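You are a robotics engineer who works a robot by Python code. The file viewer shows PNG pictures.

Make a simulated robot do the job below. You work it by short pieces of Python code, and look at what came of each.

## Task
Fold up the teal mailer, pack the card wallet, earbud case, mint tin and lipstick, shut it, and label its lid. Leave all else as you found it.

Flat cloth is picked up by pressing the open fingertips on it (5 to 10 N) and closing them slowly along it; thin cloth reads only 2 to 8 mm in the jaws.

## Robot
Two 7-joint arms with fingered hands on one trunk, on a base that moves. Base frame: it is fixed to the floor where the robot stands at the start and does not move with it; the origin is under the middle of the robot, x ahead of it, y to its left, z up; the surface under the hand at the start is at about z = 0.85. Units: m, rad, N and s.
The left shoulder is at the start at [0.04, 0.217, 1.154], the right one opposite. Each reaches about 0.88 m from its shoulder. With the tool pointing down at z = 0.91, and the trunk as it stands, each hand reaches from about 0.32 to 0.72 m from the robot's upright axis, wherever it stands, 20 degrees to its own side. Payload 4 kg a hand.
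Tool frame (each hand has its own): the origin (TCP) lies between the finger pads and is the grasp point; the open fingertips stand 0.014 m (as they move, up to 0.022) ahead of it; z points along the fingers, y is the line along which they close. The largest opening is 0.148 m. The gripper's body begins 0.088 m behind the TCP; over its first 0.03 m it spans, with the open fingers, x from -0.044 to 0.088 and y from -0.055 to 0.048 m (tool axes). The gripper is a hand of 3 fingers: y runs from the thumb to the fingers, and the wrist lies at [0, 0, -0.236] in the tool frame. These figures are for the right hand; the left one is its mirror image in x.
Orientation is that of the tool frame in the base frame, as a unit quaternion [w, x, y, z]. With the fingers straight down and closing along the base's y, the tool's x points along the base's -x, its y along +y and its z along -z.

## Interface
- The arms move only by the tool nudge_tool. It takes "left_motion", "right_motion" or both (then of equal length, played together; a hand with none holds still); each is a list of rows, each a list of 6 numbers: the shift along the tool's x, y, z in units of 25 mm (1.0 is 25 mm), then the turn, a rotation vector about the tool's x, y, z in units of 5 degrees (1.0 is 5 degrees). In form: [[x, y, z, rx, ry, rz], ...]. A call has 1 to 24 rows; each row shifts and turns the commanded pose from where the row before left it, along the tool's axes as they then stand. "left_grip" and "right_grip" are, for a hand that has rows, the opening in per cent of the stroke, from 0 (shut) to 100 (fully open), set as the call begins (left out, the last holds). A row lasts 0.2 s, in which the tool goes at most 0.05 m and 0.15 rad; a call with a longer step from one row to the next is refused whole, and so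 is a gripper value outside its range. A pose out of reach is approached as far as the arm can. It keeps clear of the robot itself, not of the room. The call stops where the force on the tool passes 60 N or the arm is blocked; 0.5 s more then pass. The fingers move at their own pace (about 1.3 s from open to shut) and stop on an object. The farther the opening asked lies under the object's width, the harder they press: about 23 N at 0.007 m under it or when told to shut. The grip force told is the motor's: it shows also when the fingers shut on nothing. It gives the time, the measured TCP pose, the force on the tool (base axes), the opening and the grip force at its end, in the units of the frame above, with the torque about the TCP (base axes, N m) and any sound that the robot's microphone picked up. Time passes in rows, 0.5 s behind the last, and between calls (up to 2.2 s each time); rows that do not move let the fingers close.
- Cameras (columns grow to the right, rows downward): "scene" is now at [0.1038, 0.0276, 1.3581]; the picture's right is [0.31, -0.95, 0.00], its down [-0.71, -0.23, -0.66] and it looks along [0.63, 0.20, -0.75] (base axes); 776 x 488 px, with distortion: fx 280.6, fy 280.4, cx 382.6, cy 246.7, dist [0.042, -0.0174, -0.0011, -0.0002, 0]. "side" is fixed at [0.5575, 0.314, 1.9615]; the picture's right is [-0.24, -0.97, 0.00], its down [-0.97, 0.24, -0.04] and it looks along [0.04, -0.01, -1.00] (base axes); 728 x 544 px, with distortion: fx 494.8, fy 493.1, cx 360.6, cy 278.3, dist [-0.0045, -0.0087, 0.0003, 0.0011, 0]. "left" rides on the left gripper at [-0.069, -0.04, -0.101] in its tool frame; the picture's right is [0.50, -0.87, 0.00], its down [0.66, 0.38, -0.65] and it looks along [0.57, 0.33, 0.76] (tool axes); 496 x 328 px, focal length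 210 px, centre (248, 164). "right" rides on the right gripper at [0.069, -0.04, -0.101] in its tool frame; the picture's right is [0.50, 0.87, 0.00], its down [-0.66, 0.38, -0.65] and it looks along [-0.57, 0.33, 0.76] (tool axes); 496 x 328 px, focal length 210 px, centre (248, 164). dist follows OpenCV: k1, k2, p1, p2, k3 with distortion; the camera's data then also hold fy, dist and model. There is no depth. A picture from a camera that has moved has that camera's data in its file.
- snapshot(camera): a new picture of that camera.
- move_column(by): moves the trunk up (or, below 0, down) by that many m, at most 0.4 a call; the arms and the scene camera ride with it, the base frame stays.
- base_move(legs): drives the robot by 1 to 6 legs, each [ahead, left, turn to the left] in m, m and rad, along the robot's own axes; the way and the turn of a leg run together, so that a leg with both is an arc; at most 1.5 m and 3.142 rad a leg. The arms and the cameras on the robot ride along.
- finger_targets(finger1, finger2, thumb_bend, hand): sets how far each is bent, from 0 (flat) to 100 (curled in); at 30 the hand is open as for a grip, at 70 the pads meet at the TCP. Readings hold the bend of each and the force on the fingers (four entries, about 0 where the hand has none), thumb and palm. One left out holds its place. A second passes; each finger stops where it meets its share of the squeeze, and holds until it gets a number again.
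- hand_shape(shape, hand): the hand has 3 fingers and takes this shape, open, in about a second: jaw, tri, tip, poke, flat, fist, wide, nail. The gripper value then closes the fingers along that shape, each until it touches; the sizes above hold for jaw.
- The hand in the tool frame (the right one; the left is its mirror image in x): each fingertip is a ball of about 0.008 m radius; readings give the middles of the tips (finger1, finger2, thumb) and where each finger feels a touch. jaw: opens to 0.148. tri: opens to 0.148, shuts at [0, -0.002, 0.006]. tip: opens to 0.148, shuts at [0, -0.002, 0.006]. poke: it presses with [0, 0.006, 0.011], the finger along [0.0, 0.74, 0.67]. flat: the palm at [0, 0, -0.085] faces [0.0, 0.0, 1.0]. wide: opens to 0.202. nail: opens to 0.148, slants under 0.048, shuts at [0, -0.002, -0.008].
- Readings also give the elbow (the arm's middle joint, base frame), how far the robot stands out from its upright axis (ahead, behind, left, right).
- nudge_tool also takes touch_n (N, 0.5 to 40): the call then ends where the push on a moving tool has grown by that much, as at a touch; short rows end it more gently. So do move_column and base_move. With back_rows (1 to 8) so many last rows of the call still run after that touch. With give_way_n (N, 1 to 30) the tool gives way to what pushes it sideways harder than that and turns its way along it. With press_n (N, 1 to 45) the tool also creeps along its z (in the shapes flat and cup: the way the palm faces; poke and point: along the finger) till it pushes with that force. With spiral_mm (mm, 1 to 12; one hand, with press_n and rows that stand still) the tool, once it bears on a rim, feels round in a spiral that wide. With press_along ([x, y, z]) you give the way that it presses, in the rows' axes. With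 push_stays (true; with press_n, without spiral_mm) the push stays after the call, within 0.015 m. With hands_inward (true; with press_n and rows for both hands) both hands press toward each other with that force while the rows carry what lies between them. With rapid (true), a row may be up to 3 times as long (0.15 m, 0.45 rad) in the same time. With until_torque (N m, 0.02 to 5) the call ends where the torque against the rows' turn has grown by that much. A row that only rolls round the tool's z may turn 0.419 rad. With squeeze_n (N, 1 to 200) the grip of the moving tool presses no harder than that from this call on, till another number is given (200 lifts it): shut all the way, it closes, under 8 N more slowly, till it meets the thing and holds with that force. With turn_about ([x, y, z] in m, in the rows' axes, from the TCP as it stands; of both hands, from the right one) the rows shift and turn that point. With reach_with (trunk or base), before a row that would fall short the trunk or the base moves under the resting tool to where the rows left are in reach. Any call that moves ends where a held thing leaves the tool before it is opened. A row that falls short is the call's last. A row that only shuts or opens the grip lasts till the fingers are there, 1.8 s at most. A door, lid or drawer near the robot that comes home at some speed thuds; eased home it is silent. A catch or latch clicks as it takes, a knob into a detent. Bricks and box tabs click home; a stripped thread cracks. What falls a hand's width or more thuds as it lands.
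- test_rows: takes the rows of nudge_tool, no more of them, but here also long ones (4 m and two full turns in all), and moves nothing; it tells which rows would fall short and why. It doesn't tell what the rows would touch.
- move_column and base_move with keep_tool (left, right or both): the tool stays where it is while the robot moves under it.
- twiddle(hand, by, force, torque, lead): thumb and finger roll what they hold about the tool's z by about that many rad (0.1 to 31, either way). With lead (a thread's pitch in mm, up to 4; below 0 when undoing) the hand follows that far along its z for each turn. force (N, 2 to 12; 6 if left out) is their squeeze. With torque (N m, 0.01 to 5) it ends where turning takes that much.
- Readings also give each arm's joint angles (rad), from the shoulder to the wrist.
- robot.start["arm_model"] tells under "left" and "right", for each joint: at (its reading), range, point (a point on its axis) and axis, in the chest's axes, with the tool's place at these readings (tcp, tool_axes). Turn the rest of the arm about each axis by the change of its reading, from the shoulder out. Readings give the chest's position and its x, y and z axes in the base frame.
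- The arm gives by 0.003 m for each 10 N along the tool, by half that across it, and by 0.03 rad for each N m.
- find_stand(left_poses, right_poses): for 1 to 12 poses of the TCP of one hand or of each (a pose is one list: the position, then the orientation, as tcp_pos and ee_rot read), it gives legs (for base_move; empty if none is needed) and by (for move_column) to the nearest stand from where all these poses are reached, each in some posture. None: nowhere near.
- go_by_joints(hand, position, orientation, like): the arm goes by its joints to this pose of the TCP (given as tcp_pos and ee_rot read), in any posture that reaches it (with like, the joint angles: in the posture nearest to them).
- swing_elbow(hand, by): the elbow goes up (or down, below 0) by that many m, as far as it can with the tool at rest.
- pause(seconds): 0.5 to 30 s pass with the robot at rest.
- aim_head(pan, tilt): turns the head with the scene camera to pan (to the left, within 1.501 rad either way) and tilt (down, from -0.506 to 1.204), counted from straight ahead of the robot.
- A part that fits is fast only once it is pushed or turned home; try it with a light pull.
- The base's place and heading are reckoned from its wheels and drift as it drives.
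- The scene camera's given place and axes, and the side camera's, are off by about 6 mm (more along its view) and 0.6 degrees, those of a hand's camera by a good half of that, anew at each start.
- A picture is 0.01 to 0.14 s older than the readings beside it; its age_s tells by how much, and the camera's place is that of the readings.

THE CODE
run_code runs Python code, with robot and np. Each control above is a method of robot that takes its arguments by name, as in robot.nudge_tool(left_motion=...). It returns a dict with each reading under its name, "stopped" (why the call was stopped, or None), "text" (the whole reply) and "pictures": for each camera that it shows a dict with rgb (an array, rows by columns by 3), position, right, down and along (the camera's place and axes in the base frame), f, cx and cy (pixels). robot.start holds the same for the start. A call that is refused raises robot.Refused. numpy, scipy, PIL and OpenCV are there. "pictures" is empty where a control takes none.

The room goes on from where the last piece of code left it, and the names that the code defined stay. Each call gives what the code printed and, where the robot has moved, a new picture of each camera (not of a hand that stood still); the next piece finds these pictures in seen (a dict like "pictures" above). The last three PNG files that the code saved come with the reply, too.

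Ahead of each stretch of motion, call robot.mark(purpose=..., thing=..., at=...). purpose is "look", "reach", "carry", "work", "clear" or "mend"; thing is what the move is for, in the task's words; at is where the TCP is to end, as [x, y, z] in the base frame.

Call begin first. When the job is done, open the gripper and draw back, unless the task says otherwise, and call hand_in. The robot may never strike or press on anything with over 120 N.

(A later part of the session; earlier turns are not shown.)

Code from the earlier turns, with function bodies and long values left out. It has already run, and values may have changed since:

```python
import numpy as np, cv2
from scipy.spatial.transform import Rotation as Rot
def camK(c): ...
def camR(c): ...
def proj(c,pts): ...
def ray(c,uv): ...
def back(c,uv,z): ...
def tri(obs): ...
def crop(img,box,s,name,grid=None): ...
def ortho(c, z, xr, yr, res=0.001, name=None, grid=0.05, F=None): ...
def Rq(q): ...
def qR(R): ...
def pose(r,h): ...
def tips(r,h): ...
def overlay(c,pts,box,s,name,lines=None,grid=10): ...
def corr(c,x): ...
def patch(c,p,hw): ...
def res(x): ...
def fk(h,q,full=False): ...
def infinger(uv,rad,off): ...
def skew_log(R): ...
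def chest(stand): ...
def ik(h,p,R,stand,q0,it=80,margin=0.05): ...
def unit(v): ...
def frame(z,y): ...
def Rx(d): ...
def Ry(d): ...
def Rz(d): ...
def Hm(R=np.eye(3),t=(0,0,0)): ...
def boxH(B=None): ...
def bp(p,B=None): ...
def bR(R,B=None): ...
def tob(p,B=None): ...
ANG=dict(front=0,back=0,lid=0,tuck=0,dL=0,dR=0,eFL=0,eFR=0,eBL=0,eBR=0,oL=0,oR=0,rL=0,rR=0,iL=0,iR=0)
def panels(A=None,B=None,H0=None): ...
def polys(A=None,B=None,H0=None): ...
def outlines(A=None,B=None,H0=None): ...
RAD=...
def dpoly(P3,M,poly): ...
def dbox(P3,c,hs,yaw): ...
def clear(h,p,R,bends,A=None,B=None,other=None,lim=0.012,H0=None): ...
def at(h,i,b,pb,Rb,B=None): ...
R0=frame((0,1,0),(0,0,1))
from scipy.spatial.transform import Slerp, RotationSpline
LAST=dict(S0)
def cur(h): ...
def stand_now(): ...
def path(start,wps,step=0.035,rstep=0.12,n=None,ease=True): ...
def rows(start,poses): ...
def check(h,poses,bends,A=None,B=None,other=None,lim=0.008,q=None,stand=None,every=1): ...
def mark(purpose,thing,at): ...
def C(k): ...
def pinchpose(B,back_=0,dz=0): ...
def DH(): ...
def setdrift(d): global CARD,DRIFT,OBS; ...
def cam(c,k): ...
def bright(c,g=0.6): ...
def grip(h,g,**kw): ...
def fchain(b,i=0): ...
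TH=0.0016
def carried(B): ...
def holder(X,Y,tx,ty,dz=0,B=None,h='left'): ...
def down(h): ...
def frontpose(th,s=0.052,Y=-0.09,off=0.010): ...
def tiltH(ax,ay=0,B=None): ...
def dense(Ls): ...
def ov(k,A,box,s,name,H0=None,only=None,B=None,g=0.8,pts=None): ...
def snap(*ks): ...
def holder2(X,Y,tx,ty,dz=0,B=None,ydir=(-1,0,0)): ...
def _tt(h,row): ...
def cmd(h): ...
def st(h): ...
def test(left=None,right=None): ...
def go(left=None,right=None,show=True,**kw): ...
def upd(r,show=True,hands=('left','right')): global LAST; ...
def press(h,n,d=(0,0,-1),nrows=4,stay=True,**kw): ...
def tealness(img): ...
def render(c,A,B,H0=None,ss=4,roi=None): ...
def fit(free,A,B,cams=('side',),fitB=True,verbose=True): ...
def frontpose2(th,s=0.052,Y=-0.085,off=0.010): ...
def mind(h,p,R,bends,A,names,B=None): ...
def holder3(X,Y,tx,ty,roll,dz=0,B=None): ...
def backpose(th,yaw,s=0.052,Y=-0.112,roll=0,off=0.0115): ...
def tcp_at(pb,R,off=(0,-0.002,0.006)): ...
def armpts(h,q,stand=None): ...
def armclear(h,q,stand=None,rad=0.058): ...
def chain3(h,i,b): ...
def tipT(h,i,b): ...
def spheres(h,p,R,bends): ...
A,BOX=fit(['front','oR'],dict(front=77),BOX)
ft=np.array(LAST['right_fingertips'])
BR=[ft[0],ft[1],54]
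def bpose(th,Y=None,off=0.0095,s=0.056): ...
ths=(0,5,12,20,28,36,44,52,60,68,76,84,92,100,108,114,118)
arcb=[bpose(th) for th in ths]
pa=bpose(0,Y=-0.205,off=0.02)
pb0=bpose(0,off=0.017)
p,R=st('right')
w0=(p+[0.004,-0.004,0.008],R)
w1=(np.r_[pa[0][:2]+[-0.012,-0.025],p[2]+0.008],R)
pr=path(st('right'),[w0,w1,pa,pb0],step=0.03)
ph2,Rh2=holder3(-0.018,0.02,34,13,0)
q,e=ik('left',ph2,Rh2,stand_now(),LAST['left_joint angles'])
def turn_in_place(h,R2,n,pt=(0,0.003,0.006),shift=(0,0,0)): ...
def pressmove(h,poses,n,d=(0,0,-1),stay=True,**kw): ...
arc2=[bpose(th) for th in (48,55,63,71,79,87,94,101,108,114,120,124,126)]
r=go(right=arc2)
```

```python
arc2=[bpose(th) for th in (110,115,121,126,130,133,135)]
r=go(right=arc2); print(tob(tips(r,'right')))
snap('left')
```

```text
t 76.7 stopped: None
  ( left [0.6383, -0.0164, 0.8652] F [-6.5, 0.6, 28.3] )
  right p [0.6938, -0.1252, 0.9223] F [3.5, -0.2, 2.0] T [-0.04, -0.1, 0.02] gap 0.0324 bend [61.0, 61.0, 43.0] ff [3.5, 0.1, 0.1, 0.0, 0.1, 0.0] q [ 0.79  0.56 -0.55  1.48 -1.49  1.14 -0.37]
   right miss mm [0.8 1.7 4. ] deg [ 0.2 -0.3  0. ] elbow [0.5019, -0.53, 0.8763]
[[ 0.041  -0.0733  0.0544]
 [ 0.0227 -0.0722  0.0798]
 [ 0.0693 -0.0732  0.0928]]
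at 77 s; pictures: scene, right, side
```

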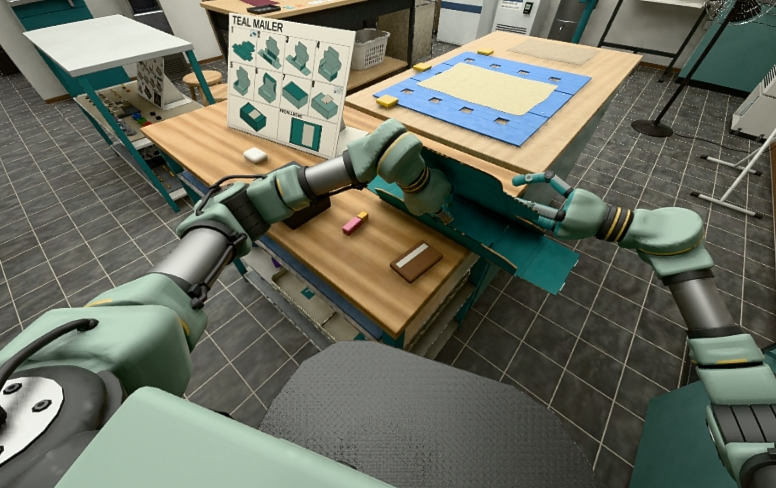

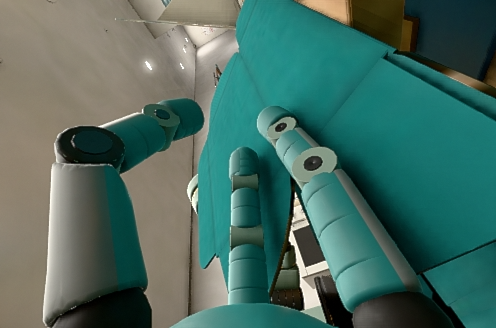

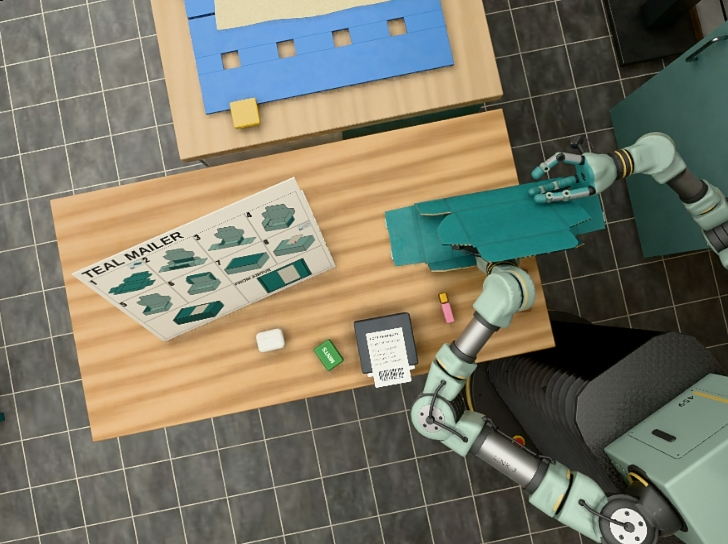

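```python
def wallang(tip,hx=.0685,sgn=1,rad=0.0093):
    x=sgn*(tip[0]-hx); z=tip[2]-.001; return np.degrees(np.arctan2(z,x)+np.arcsin(rad/np.hypot(x,z))),np.hypot(x,z)
arc2=[bpose(th,s=0.054) for th in (139,144,148,150)]
r=go(right=arc2); print(tob(tips(r,'right')),wallang(tob(tips(r,'right'))[0]))
```

```text
t 78.1 stopped: None
  ( left [0.6371, -0.0148, 0.865] F [-7.0, 1.4, 27.1] )
  right p [0.6797, -0.1272, 0.915] F [8.1, 0.6, 12.0] T [-0.17, 0.03, 0.2] gap 0.0306 bend [63.0, 62.0, 52.0] ff [6.3, 7.5, 0.0, 0.0, 0.1, 0.1] q [ 0.75  0.59 -0.56  1.58 -1.55  1.07 -0.52]
   right miss mm [ 1.  -1.2  7.9] deg [ 0.2 -0.1  0.2] elbow [0.4999, -0.5417, 0.8681]
[[ 0.0315 -0.076   0.0518]
 [ 0.0124 -0.0737  0.0735]
 [ 0.0497 -0.0751  0.0935]] (np.float64(134.58543411534163), np.float64(0.06288990331275146))
at 78 s; pictures: scene, right, side
```

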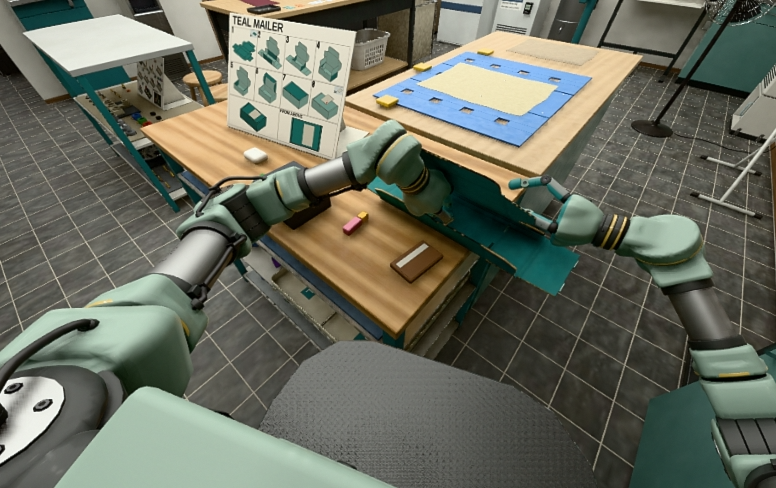

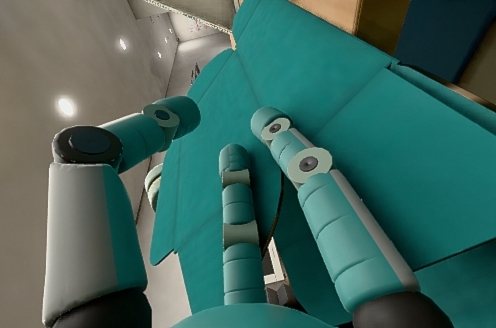

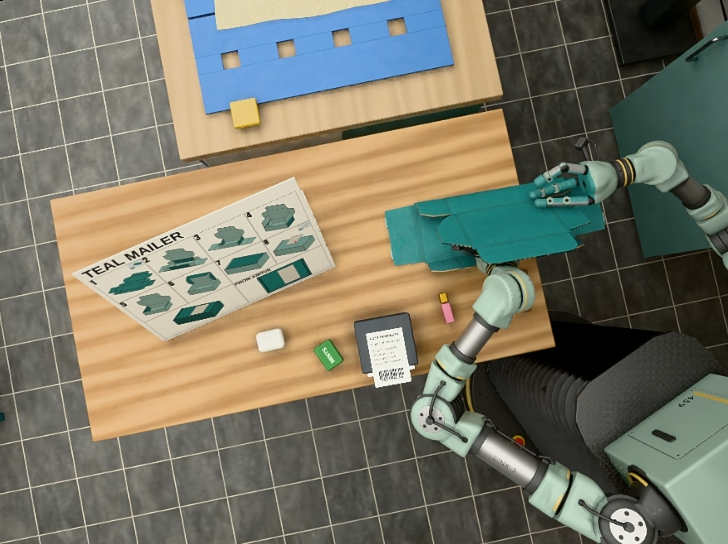

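```python
def bpose2(th,roll,s=0.052):
    Rw=Ry(-th); pb=np.array([.0685,-0.075,0.001])+Rw@np.array([s,0,-0.0095])
    return at('right',0,BR[0],pb,Rw@Rx(11)@R0@Rz(roll))
arc2=[bpose2(th,ro) for th,ro in ((151,17),(152,24),(154,31),(156,38),(157,42))]
r=go(right=arc2); print(tob(tips(r,'right')),wallang(tob(tips(r,'right'))[0]))
```

```text
t 79.6 stopped: stopped in row 5 (right hand): the held thing left the tool; the commanded pose is now the measured one
  ( left [0.64, -0.0154, 0.8641] F [-3.8, -0.1, 28.3] )
  right p [0.6882, -0.1282, 0.9152] F [2.9, 0.8, 3.7] T [-0.1, -0.12, 0.09] gap 0.0291 bend [65.0, 62.0, 52.0] ff [5.1, 0.1, 0.0, 0.0, 0.1, 0.1] q [ 0.78  0.6  -0.58  1.57 -1.55  1.07 -0.23]
   right miss mm [ 4.1 -2.8 14. ] deg [-0.3 -9.1  2.7] elbow [0.5011, -0.5441, 0.8738]
[[ 0.0376 -0.0773  0.0527]
 [ 0.0194 -0.0751  0.0697]
 [ 0.0658 -0.0759  0.0852]] (np.float64(129.71529227028378), np.float64(0.060254213634813425))
at 80 s; pictures: scene, right, side
```

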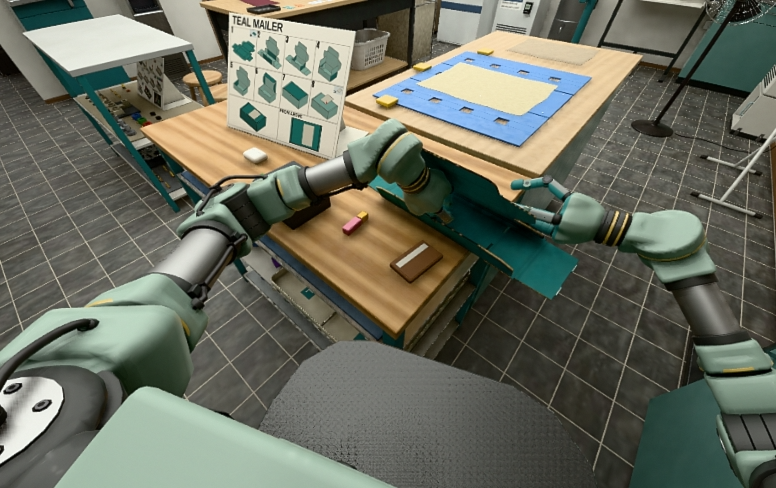

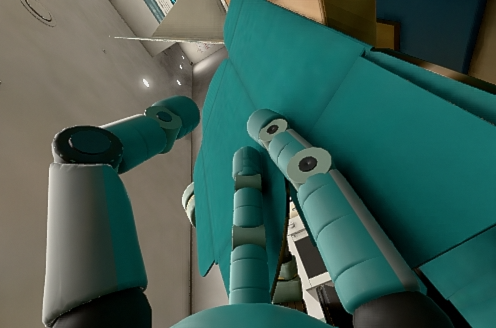

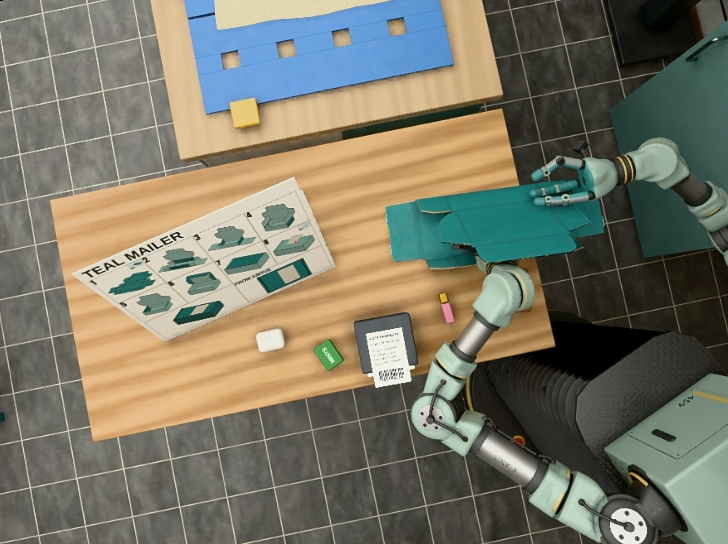

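```python
A,BOX=fit(['back','lid'],dict(front=70,back=130),BOX)
pr=[]
for th,ro,Y in ((128,28,-.076),(119,22,-.076),(109,17,-.077),(99,12,-.078),(89,8,-.08),(80,5,-.084),(71,2,-.09),(63,0,-.097),(57,0,-.104),(54,0,-.108)):
    Rw=Ry(-th); pr.append(at('right',0,BR[0],np.array([.0685,Y,0.001])+Rw@np.array([0.054,0,-0.0095]),Rw@Rx(11)@R0@Rz(ro)))
rw=np.array(rows(st('right'),pr)); print(np.linalg.norm(rw[:,3:],axis=1)*5)
pr=path(st('right'),pr,rstep=0.14,ease=False)
mark('clear','back wall of the teal mailer',pr[-1][0])
r=go(right=pr); print(tob(tips(r,'right')),wallang(tob(tips(r,'right'))[0]))
snap('side','scene','left','right')
A,B_=fit(['front','back','lid'],dict(front=70,back=70),BOX,cams=('side',))
ov('side',A,(370,100,640,300),4.2,'a.png',B=B_); ov('scene',A,(340,60,640,310),4,'b.png',B=B_)
```

```text
box [ 0.6617 -0.0376 -5.761 ] {'front': 70.0, 'back': 132.4, 'lid': -0.3}
[24.0707  3.3138  5.1802  5.1802  6.1211  6.0821  6.0821  6.0488  6.      3.    ]
t 82.2 stopped: None
  ( left [0.6399, -0.0155, 0.8639] F [-4.3, 0.1, 29.2] )
  right p [0.7763, -0.1708, 0.8956] F [0.1, -0.6, 0.3] T [-0.01, 0.01, 0.04] gap 0.0336 bend [63.0, 61.0, 52.0] ff [0.0, 0.0, 0.0, 0.0, 0.0, 0.1] q [ 0.89  0.47 -0.54  0.84 -1.18  1.47  0.16]
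   right miss mm [ 0.1 -0.1  1.4] deg [0.  0.  0.2] elbow [0.5246, -0.492, 0.8913]
[[ 0.1127 -0.1095  0.0409]
 [ 0.1269 -0.1084  0.0621]
 [ 0.158  -0.1079  0.023 ]] (np.float64(51.064818730322834), np.float64(0.0595704425975624))
box [ 0.6623 -0.038  -6.2174] {'front': 64.2, 'back': 71.5, 'lid': -4.9}
at 82 s; pictures: scene, right, side, a.png, b.png
```

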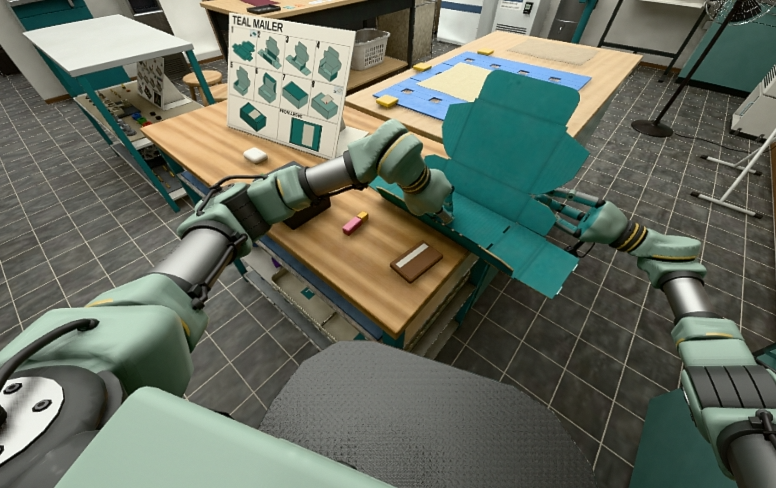

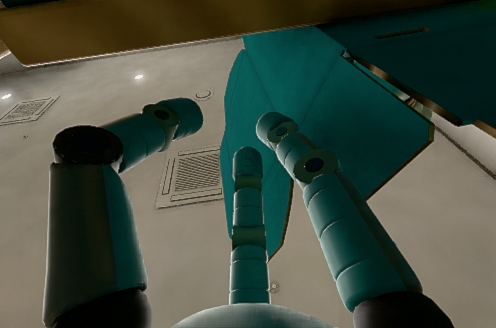

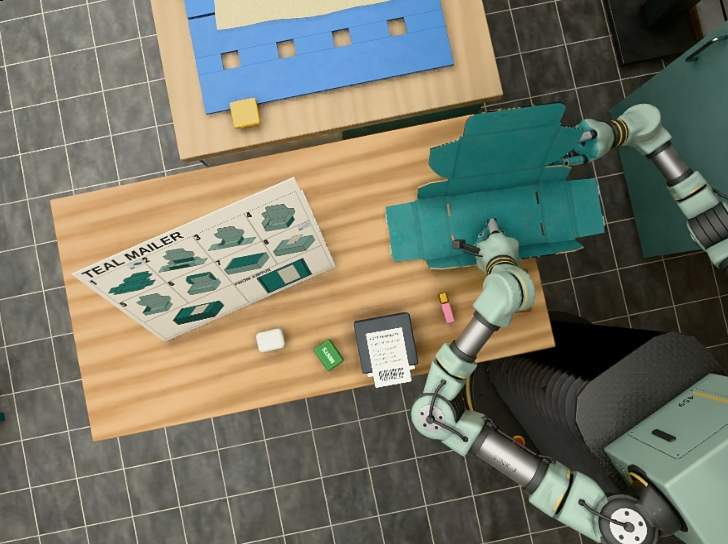

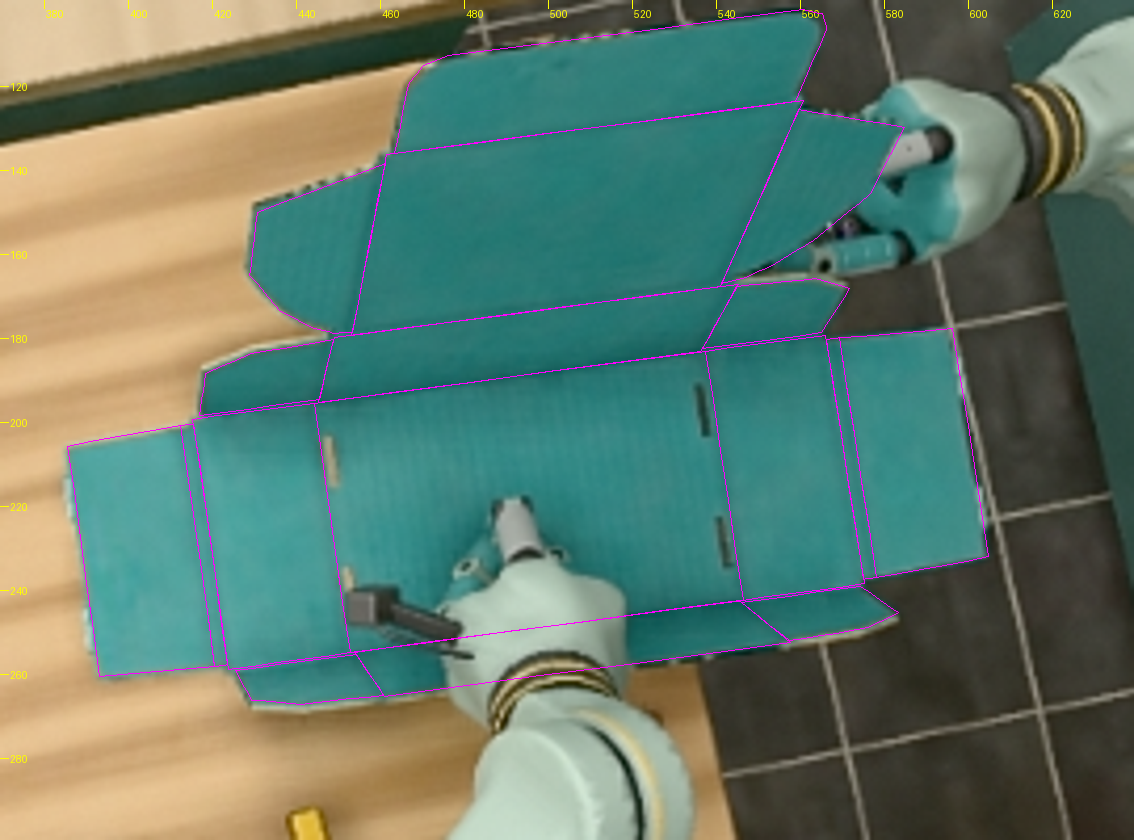

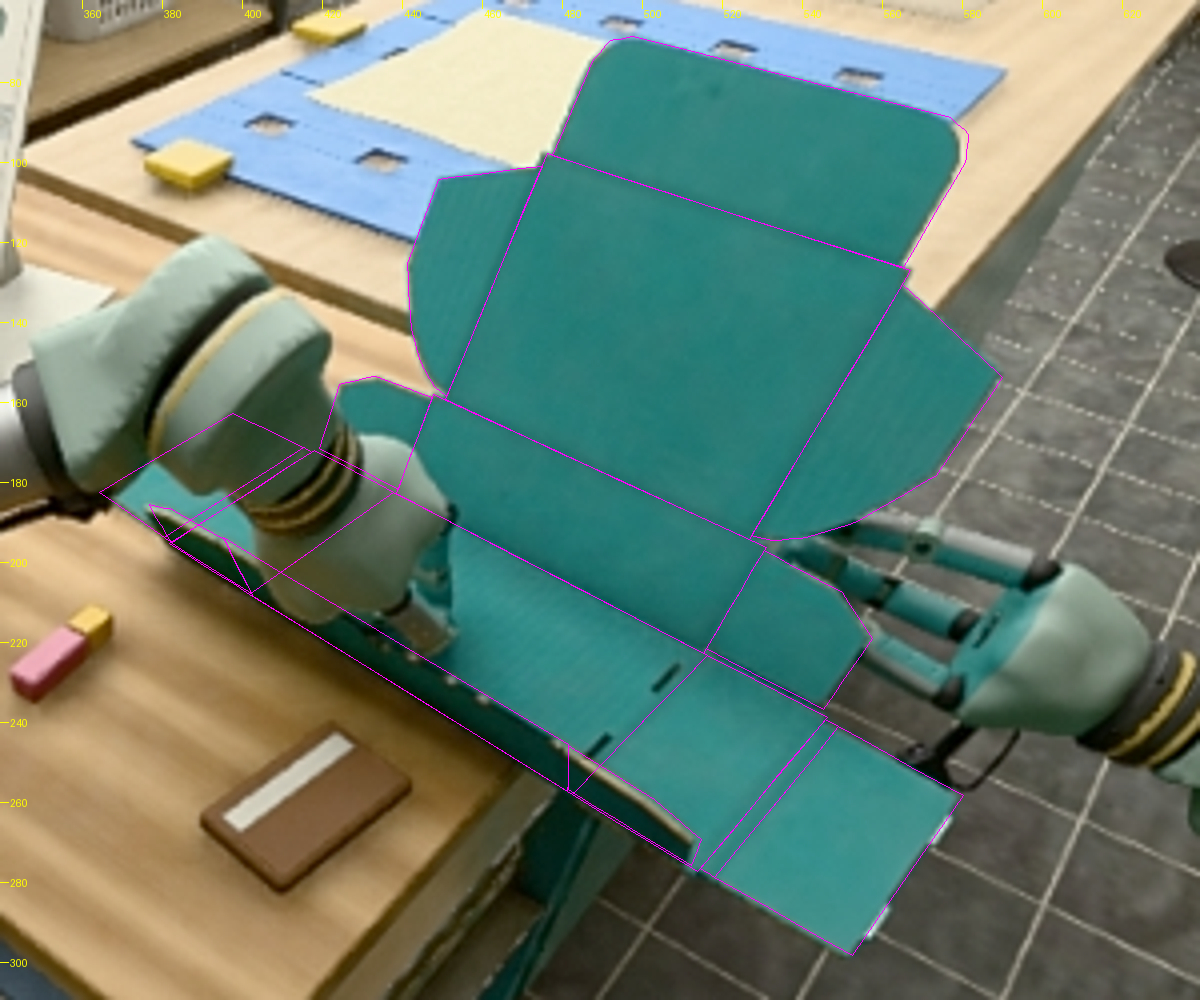

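```python
BOX=B_; ANG.update(front=77,back=71.5,lid=-5)
ph,Rh=holder3(0.008,0.052,15,22,0,dz=0.001)
print(clear('left',ph,Rh,[70]*3),armclear('left',ik('left',ph,Rh,stand_now(),LAST['left_joint angles'])[0]))
_,Rmid=holder3(-0.02,0.02,21,16,0)
pl=turn_in_place('left',Rmid,3)
pm=cur('left')[0]
pl+=path(pl[-1],[(np.r_[pl[-1][0][:2],pm[2]+0.010],Rmid),(ph+[0,0,0.008],Rh),(ph,Rh)],n=7)
p,R=st('right')
pr=path(st('right'),[(p+bR(np.eye(3))@np.array([0.002,-0.06,-0.008]),R)],n=5)
if test(left=pl,right=pr):
    mark('reach','right back ear of the teal mailer',pr[-1][0])
    r=go(left=pl,right=pr)
    r=press('left',22,nrows=4); print(tob(tips(r,'left')))
    r=upd(robot.hand_shape(shape='flat',hand='right'),hands=['right']); print(r['right_fingertips'])
```

```text
{'t0-base': 2, 't0-table': 4, 'f0-base': 5, 't1-base': 6, 't2-base': 7, 'f0-table': 7, 't1-table': 8, 't2-table': 9} (array([0.361, 0.174, 1.03 ]), {'table': 121, 'printer': 63, 'label': 65, 'card': 222})
t 85.7 stopped: None
  left p [0.6757, 0.0147, 0.8709] F [0.2, -0.7, -0.6] T [-0.01, -0.01, 0.02] gap 0.0 bend [71.0, 71.0, 70.0] ff [0.0, 0.1, 0.1, 0.0, 0.1, 0.0] q [ 1.39  0.35 -1.15  1.13 -2.14  1.77 -0.34]
  right p [0.771, -0.2296, 0.8872] F [0.5, 0.4, 0.4] T [-0.01, 0.0, -0.02] gap 0.0336 bend [63.0, 61.0, 52.0] ff [0.0, 0.0, 0.0, 0.0, 0.1, 0.1] q [ 0.82  0.58 -0.51  0.9  -1.15  1.54  0.13]
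   left miss mm [ 1.2 -0.3  0.3] deg [-0.1  0.1 -0. ] elbow [0.3586, 0.1737, 1.0274]
   right miss mm [-0.8  0.7  1.6] deg [0.  0.  0.1] elbow [0.5119, -0.5372, 0.8877]
t 86.8 stopped: None
  left p [0.6752, 0.0149, 0.8668] F [-0.6, 0.9, 20.2] T [-0.01, 0.02, -0.01] gap 0.0 bend [72.0, 71.0, 70.0] ff [0.0, 0.1, 0.1, 0.0, 0.1, 0.1] q [ 1.38  0.35 -1.15  1.13 -2.13  1.75 -0.35]
  ( right [0.7698, -0.2286, 0.8891] F [-0.3, 0.1, 0.3] )
[[0.009  0.0569 0.0105]
 [0.0086 0.0462 0.0124]
 [0.0169 0.0511 0.0121]]
t 87.7 stopped: None
  ( left [0.6752, 0.0149, 0.8667] F [-2.1, 1.2, 21.0] )
  right p [0.7699, -0.2286, 0.8892] F [0.5, -0.2, -0.7] T [-0.02, -0.03, 0.01] gap 0.1422 bend [61.0, 61.0, 78.0] ff [0.0, 0.0, 0.0, 0.1, 0.0, 0.0] q [ 0.82  0.57 -0.52  0.89 -1.15  1.54  0.13]
[[0.0132, 0.0114, 0.0134], [-0.0145, 0.0068, 0.0138], [-0.0006, 0.0318, -0.0089]]
at 88 s; pictures: scene, right, left, side
```

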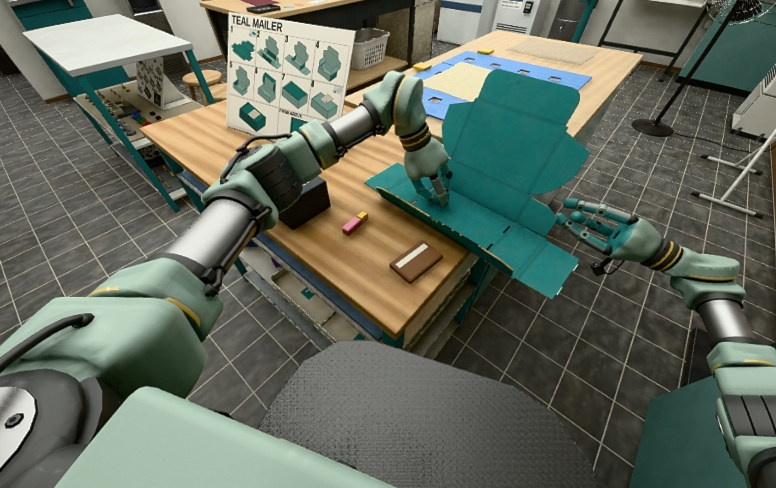

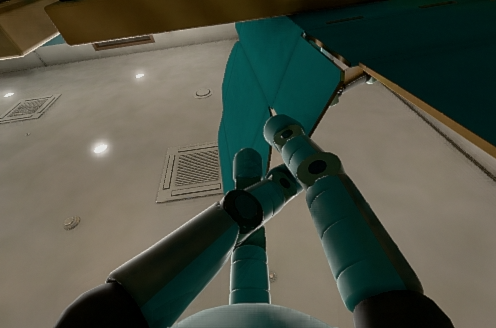

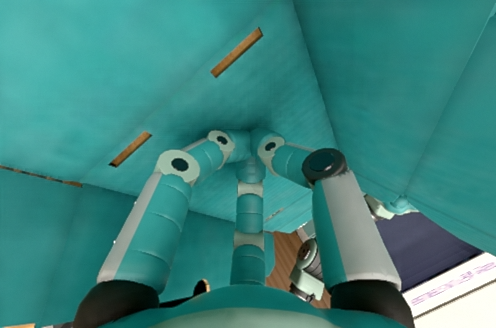

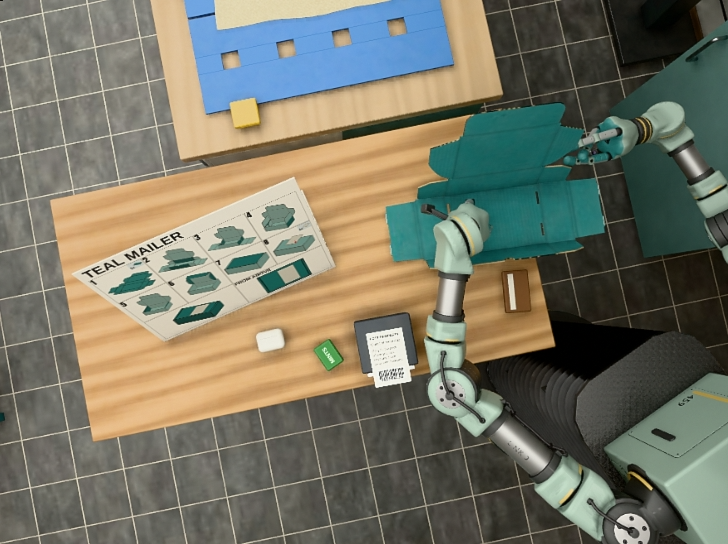

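```python
A,BOX=fit(['front','back','lid'],dict(front=75,back=71,lid=-5),BOX); ANG.update(A)
ft=np.array(LAST['right_fingertips']); BR=[ft[0],ft[1],ft[2]]
def onpanel(h,bends,ref,name,A,dh,R,gap=0.0,side=-1,B=None):
    M,poly=panels(A,B)[name]; n=M[:3,2]*side
    pc=M[:3,3]+M[:3,:2]@np.array(dh); S,N=spheres(h,np.zeros(3),R,bends); ok=np.array([x[0] in 'tf' for x in N]); S=S[ok]
    p=pc+n*0.03-R@ref
    for it in range(25):
        d=(dpoly(S[:,:3]+p,M,poly)-S[:,3]-TH/2).min()-gap
        if abs(d)<1e-4: break
        p=p-n*d
    return p,R
ref=(ft[0]+ft[1])/2
def earA(name,e):
    w='back' if name[1]=='B' else 'front'
    return {name:e,w:ANG[w]+9*np.cos(np.radians(e))*min(1,max(e,0)/15)}
def earpose(name,e,R,gap=0,d=0.05,hh=0.03):
    sg={'eBR':1,'eFR':-1,'eBL':-1,'eFL':1}[name]
    return onpanel('right',BR,ref,name,earA(name,e),(d,sg*hh),R,gap)
def RB(e): return bR(Rz(-np.interp(e,[0,140],[-8,12]))@Rx(-32)@R0@Rz(65))
def RF(e): return bR(Rz(-np.interp(e,[0,140],[15,-5]))@Rx(-32)@R0@Rz(np.interp(e,[0,140],[60,60])))
print(RB(0),st('right')[1])
es=(0,15,32,50,68,86,104,120,134,145,152)
for nm,RR in (('eBR',RB),('eFR',RF)):
    ps=[earpose(nm,e,RR(e)) for e in es]; q=np.array(LAST['right_joint angles'])
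    for e,(p,R) in zip(es,ps):
        q,er=ik('right',p,R,stand_now(),q)
        print(nm,e,np.round(tob(p+R@ref)[0],3),'%.3f'%er,clear('right',p,R,BR,earA(nm,e),lim=0.006,other=('left',*cur('left'),[70]*3)))
    print(q)
```

```text
box [ 0.6621 -0.0379 -6.1783] {'front': 64.7, 'back': 71.0, 'lid': -4.2}
[[-0.4377  0.8987 -0.027 ]
 [ 0.4666  0.2527  0.8476]
 [ 0.7686  0.3584 -0.5299]] [[-0.585  -0.8091 -0.0557]
 [ 0.0583 -0.1105  0.9922]
 [-0.809   0.5771  0.1119]]
eBR 0 [ 0.097 -0.155  0.023] 0.000 {'f0-eBR': 0, 't0-eBR': 2}
eBR 15 [ 0.078 -0.157  0.03 ] 0.000 {'t0-eBR': 0, 'f0-eBR': 1}
eBR 32 [ 0.064 -0.157  0.032] 0.000 {'t0-eBR': 0, 'f0-eBR': 2}
eBR 50 [ 0.05  -0.151  0.036] 0.000 {'t0-eBR': 0, 'f0-eBR': 3}
eBR 68 [ 0.039 -0.14   0.04 ] 0.000 {'t0-eBR': 0, 'f0-eBR': 4}
eBR 86 [ 0.032 -0.125  0.045] 0.000 {'t0-eBR': 0, 'f0-eBR': 5}
eBR 104 [ 0.031 -0.107  0.048] 0.000 {'t0-eBR': 0, 'f0-eBR': 6}
eBR 120 [ 0.035 -0.09   0.048] 0.000 {'t0-eBR': 0, 'f0-eBR': 6, 't1-eBR': 6}
eBR 134 [ 0.043 -0.077  0.046] 0.000 {'t0-eBR': 0, 't1-eBR': 1, 'f0-eBR': 6}
eBR 145 [ 0.048 -0.07   0.044] 0.000 {'t1-eBR': 0, 't0-eBR': 3, 'f1-eBR': 5}
eBR 152 [ 0.052 -0.066  0.043] 0.000 {'t1-eBR': 0, 'f1-eBR': 4, 't2-eBR': 6, 't0-eBR': 6}
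[ 1.9355  0.6414 -2.3327  1.8496  0.0707 -0.1387  2.9509]
eFR 0 [-0.11  -0.155  0.014] 0.019 {'t2-eFR': 0, 'f2-eFR': 6}
eFR 15 [-0.086 -0.159  0.027] 0.001 {'t2-eFR': 0}
eFR 32 [-0.063 -0.154  0.034] 0.000 {'t0-eFR': 0, 'f0-eFR': 2, 't2-eFR': 2}
eFR 50 [-0.052 -0.148  0.039] 0.000 {'t0-eFR': 0, 'f0-eFR': 3}
eFR 68 [-0.042 -0.138  0.044] 0.000 {'t0-eFR': 0, 'f0-eFR': 4}
eFR 86 [-0.037 -0.124  0.048] 0.000 {'t0-eFR': 0, 'f0-eFR': 5}
eFR 104 [-0.036 -0.108  0.052] 0.000 {'t0-eFR': 0, 'f0-eFR': 5}
eFR 120 [-0.04  -0.092  0.052] 0.000 {'t0-eFR': 0, 'f0-eFR': 6}
eFR 134 [-0.046 -0.079  0.05 ] 0.000 {'t0-eFR': 0, 'f0-eFR': 6}
eFR 145 [-0.052 -0.07   0.047] 0.000 {'t0-eFR': 0, 'f0-eFR': 5, 't1-eFR': 5}
eFR 152 [-0.057 -0.065  0.044] 0.000 {'t0-eFR': 0, 't1-eFR': 3, 'f0-eFR': 5}
[ 1.8992  0.7002 -2.2427  2.0309  1.0741 -0.0647  1.634 ]
at 88 s; pictures: scene, side
```

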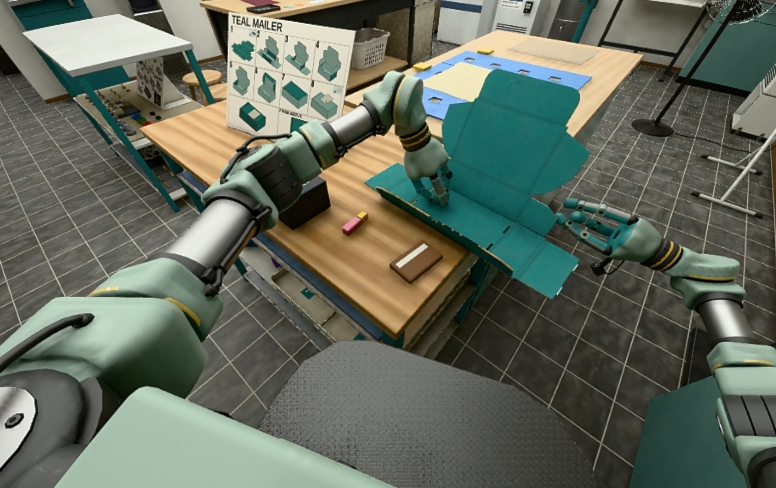

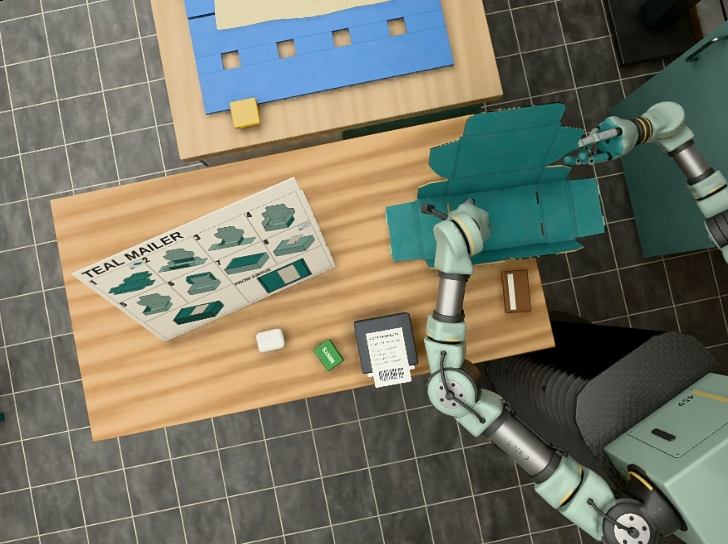

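```python
def earA(name,e):
    w='back' if name[1]=='B' else 'front'
    top=77 if w=='front' else 72
    return {name:e,w:np.interp(e,[0,15,60,100,140],[ANG[w],top+2,top+2,top,top-10])}
def RB(e): return bR(Rz(-np.interp(e,[0,60,140],[0,-4,6]))@Rx(-np.interp(e,[0,40,140],[16,24,27]))@R0@Rz(-52))
def RF(e): return bR(Rz(-np.interp(e,[0,140],[-2,-14]))@Rx(-np.interp(e,[0,40,140],[20,25,27]))@R0@Rz(-52))
es=(0,15,32,50,68,86,104,120,134,145,152)
EP={}
for nm,RR in (('eBR',RB),('eFR',RF)):
    ps=[earpose(nm,e,RR(e),d=0.05,hh=0.028) for e in es]; EP[nm]=ps; q=np.array(LAST['right_joint angles'])
    for e,(p,R) in zip(es,ps):
        q,er=ik('right',p,R,stand_now(),q)
        print(nm,e,np.round(tob(p+R@ref)[0],3),'%.3f'%er,np.round(q[4:],1),clear('right',p,R,BR,earA(nm,e),lim=0.005,other=('left',*cur('left'),[70]*3)))
    print(test(right=ps))
```

```text
eBR 0 [ 0.108 -0.155  0.017] 0.000 [-1.4  1.1  0.8] {'t2-eBR': 0}
eBR 15 [ 0.085 -0.159  0.025] 0.000 [-1.4  1.   1. ] {'t2-eBR': 0}
eBR 32 [ 0.062 -0.154  0.032] 0.000 [-1.5  1.   1.1] {'t0-eBR': 0, 'f0-eBR': 2, 't2-eBR': 2}
eBR 50 [ 0.046 -0.145  0.036] 0.000 [-1.6  1.   1.2] {'t0-eBR': 0, 't1-eBR': 2, 'f0-eBR': 4}
eBR 68 [ 0.036 -0.133  0.04 ] 0.000 [-1.6  1.   1.3] {'t1-eBR': 0, 't0-eBR': 3, 'f1-eBR': 5}
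eBR 86 [ 0.03  -0.121  0.042] 0.000 [-1.7  1.   1.4] {'t1-eBR': 0}
eBR 104 [ 0.028 -0.107  0.044] 0.000 [-1.8  0.9  1.6] {'t1-eBR': 0, 'cam-iR': 1}
eBR 120 [ 0.032 -0.093  0.047] 0.000 [-1.9  0.9  1.7] {'t1-eBR': 0, 'cam-iR': 1}
eBR 134 [ 0.039 -0.081  0.047] 0.000 [-2.   0.9  1.7] {'t1-eBR': 0, 'cam-iR': 2}
eBR 145 [ 0.045 -0.073  0.045] 0.000 [-2.   0.9  1.7] {'t1-eBR': 0, 'cam-iR': 1}
eBR 152 [ 0.049 -0.068  0.043] 0.000 [-2.   0.9  1.7] {'cam-iR': -1, 't1-eBR': 0, 'f1-eBR': 5}
True
eFR 0 [-0.106 -0.155  0.014] 0.000 [-1.9  0.6  1.8] {'f1-eFR': 0}
eFR 15 [-0.082 -0.158  0.027] 0.000 [-1.8  0.7  1.7] {'t1-eFR': 0, 'f1-eFR': 0}
eFR 32 [-0.066 -0.158  0.03 ] 0.000 [-1.7  0.8  1.6] {'t1-eFR': 0, 'f1-eFR': 2}
eFR 50 [-0.049 -0.152  0.033] 0.000 [-1.7  0.9  1.5] {'t1-eFR': 0, 'f1-eFR': 3}
eFR 68 [-0.035 -0.141  0.036] 0.000 [-1.6  0.9  1.4] {'t1-eFR': 0, 'f1-eFR': 4}
eFR 86 [-0.027 -0.124  0.039] 0.000 [-1.6  1.   1.3] {'t1-eFR': 0}
eFR 104 [-0.025 -0.105  0.04 ] 0.000 [-1.6  1.   1.3] {'cam-iR': -3, 't1-eFR': 0}
eFR 120 [-0.032 -0.088  0.042] 0.000 [-1.6  1.   1.3] {'cam-iR': -3, 't1-eFR': 0, 't0-eFR': 0}
eFR 134 [-0.037 -0.079  0.043] 0.000 [-1.6  1.   1.3] {'cam-iR': -1, 't0-eFR': 0}
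eFR 145 [-0.042 -0.072  0.043] 0.000 [-1.7  1.   1.3] {'cam-iR': -2, 't0-eFR': 0, 'f0-eFR': 5}
eFR 152 [-0.045 -0.068  0.041] 0.000 [-1.7  1.   1.3] {'cam-iR': -3, 't0-eFR': 0, 'f0-eFR': 4}
True
at 88 s; pictures: scene, side
```

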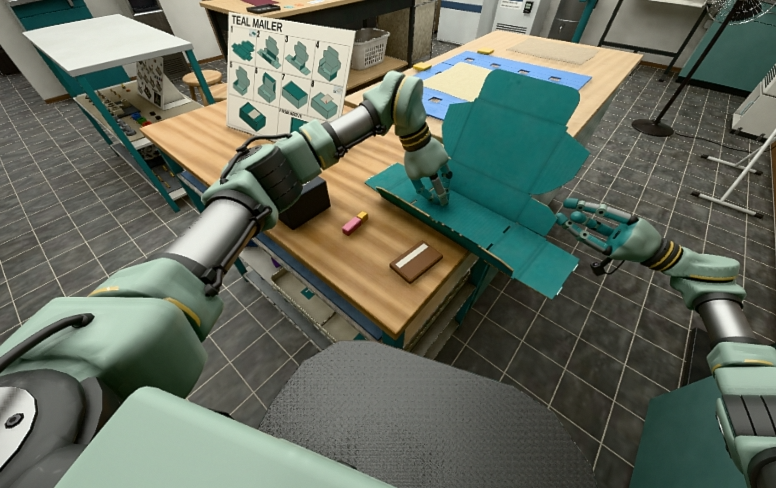

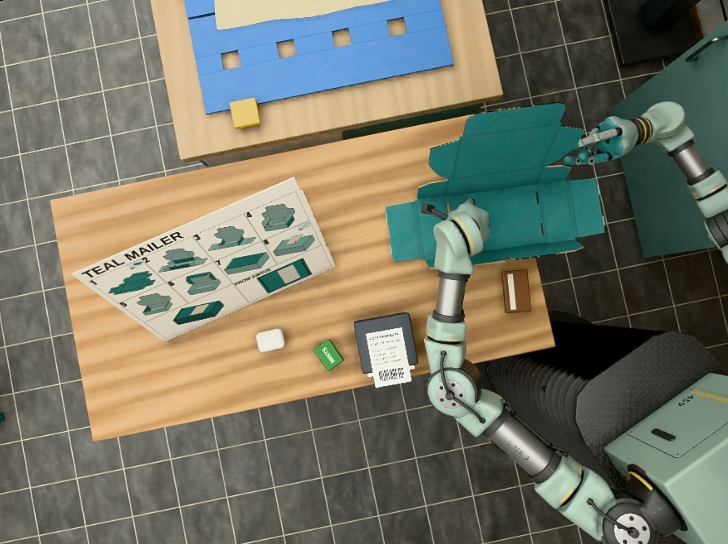

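```python
def RB(e): return bR(Rz(-np.interp(e,[0,60,140],[0,-4,8]))@Rx(-np.interp(e,[0,40,140],[22,31,35]))@R0@Rz(np.interp(e,[0,100],[-58,-74])))
def RF(e): return bR(Rz(-np.interp(e,[0,140],[-2,-14]))@Rx(-np.interp(e,[0,40,140],[28,32,35]))@R0@Rz(-70))
for nm,RR in (('eBR',RB),('eFR',RF)):
    ps=[earpose(nm,e,RR(e),d=0.05,hh=np.interp(e,[0,100],[0.036,0.03])) for e in es]; EP[nm]=ps; q=np.array(LAST['right_joint angles'])
    for e,(p,R) in list(zip(es,ps))[::2]:
        q,er=ik('right',p,R,stand_now(),q)
        print(nm,e,np.round(tob(p+R@ref)[0],3),'%.3f'%er,np.round(q[4:],1),clear('right',p,R,BR,earA(nm,e),lim=0.006,other=('left',*cur('left'),[70]*3)))
p0_,R0_=EP['eBR'][0]
pr=path(st('right'),[(p0_+bR(np.eye(3))@[0.012,-0.003,0],R0_)]); print(len(pr))
check('right',pr,BR,lim=0.002)
pr=pr+EP['eBR']+[EP['eBR'][-1]]
if test(right=pr):
    mark('work','right back ear of the teal mailer',pr[-1][0])
    r=go(right=pr); print(tob(tips(r,'right')))
```

```text
eBR 0 [ 0.112 -0.155  0.024] 0.000 [-1.5  1.1  0.8] {'t2-eBR': 0, 'f2-eBR': 6}
eBR 32 [ 0.061 -0.152  0.038] 0.000 [-1.6  1.1  1. ] {'t0-eBR': 0, 'f0-eBR': 2, 't2-eBR': 2, 't1-eBR': 2, 'f1-eBR': 4, 'f2-eBR': 5}
eBR 68 [ 0.038 -0.137  0.043] 0.000 [-1.7  1.1  1.1] {'t1-eBR': 0, 'f1-eBR': 4}
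eBR 104 [ 0.029 -0.109  0.046] 0.000 [-1.9  1.1  1.3] {'t1-eBR': 0, 'f1-eBR': 5}
eBR 134 [ 0.04  -0.081  0.048] 0.000 [-2.1  1.1  1.4] {'t1-eBR': 0, 'f1-eBR': 6}
eBR 152 [ 0.051 -0.067  0.044] 0.000 [-2.1  1.1  1.4] {'t1-eBR': 0, 'f1-eBR': 5}
eFR 0 [-0.106 -0.155  0.023] 0.000 [-2.1  0.9  1.6] {'f1-eFR': 0, 't1-eFR': 4}
eFR 32 [-0.066 -0.157  0.036] 0.000 [-1.8  1.   1.4] {'t1-eFR': 0, 'f1-eFR': 2}
eFR 68 [-0.036 -0.141  0.04 ] 0.000 [-1.8  1.1  1.2] {'t1-eFR': 0, 'f1-eFR': 4}
eFR 104 [-0.025 -0.107  0.043] 0.000 [-1.7  1.1  1.1] {'t1-eFR': 0, 'f1-eFR': 5}
eFR 134 [-0.04  -0.077  0.044] 0.000 [-1.8  1.2  1.1] {'t1-eFR': 0, 't0-eFR': 1, 'f1-eFR': 5}
eFR 152 [-0.048 -0.066  0.042] 0.000 [-1.8  1.2  1.1] {'t0-eFR': 0, 'f0-eFR': 4, 't2-eFR': 5}
6
5 [ 0.774 -0.223  0.875] ik 0.000 [ 0.9   0.76 -0.72  1.33 -1.49  1.14  0.8 ] {}
t 92.8 stopped: None
  ( left [0.6752, 0.0149, 0.8667] F [-2.7, 2.6, 23.0] )
  right p [0.7118, -0.1255, 0.8998] F [-0.6, 0.1, 2.2] T [0.01, -0.02, 0.05] gap 0.0 bend [60.0, 60.0, 76.0] ff [0.1, 1.6, 0.1, 0.0, 0.0, 0.0] q [ 1.06  0.68 -0.92  1.72 -2.12  1.13  1.4 ]
   right miss mm [ 0.7 -1.1 -0.4] deg [-0.1  0.   0.3] elbow [0.5425, -0.5496, 0.9541]
[[ 0.045  -0.072   0.034 ]
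 [ 0.0578 -0.0587  0.0566]
 [ 0.0248 -0.0814  0.0629]]
at 93 s; pictures: scene, right, side
```

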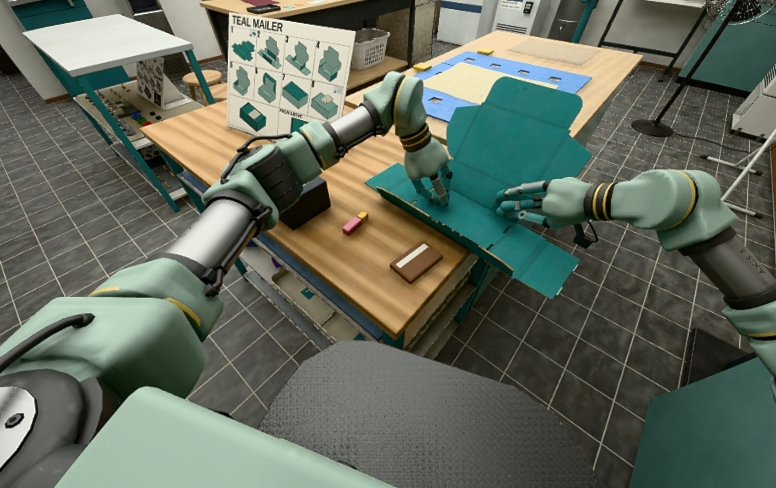

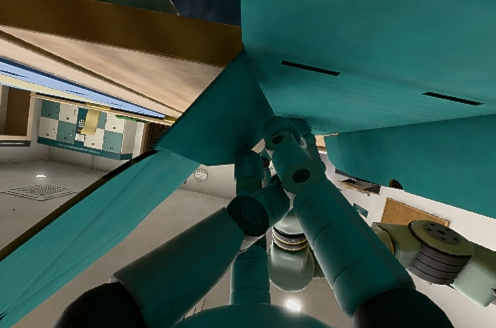

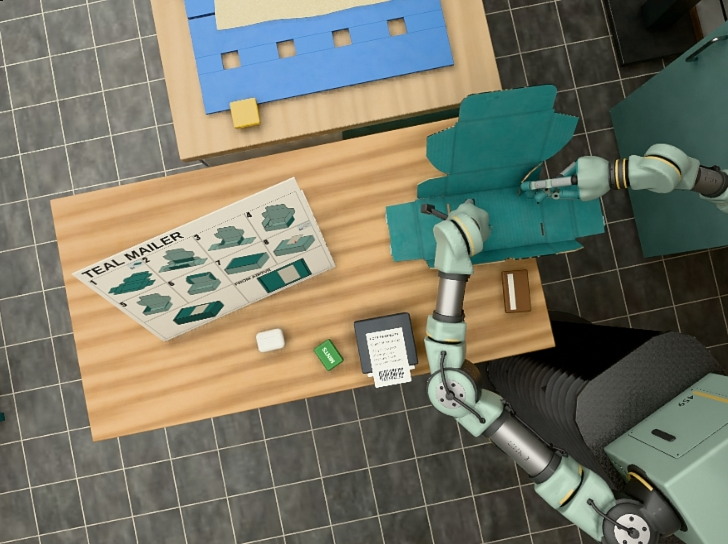

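```python
A,B_=fit(['back','lid'],dict(ANG,back=58,eBR=140),BOX,fitB=False)
ov('right',dict(A,eBR=140),(0,0,400,300),3.2,'a.png',only=('back','eBR','base','lid','dR'),g=0.55)
crop(bright(C('right'),0.5)['rgb'],(120,30,360,240),5,'b.png',grid=20)
for e in (130,135,140,145,150): print(e,clear('right',*cur('right'),list(np.array(LAST['right_fingertips'])),dict(A,eBR=e),lim=0.005))
```

```text
box [ 0.6621 -0.0379 -6.1783] {'front': 64.7, 'back': 59.0, 'lid': -3.3, 'tuck': 0.0, 'dL': 0.0, 'dR': 0.0, 'eFL': 0.0, 'eFR': 0.0, 'eBL': 0.0, 'eBR': 140.0, 'oL': 0.0, 'oR': 0.0, 'rL': 0.0, 'rR': 0.0, 'iL': 0.0, 'iR': 0.0}
130 {'f1-eBR': -8, 't0-eBR': -8, 'f0-eBR': -4, 't1-eBR': 1}
135 {'f1-eBR': -9, 't0-eBR': -6, 't1-eBR': -4, 'f0-eBR': 1}
140 {'t1-eBR': -9, 'f1-eBR': -4, 't0-eBR': -2, 'f0-eBR': 5}
145 {'t1-eBR': -5, 'f1-eBR': 1, 't0-eBR': 3}
150 {'t1-eBR': 1}
at 93 s; pictures: a.png, b.png
```

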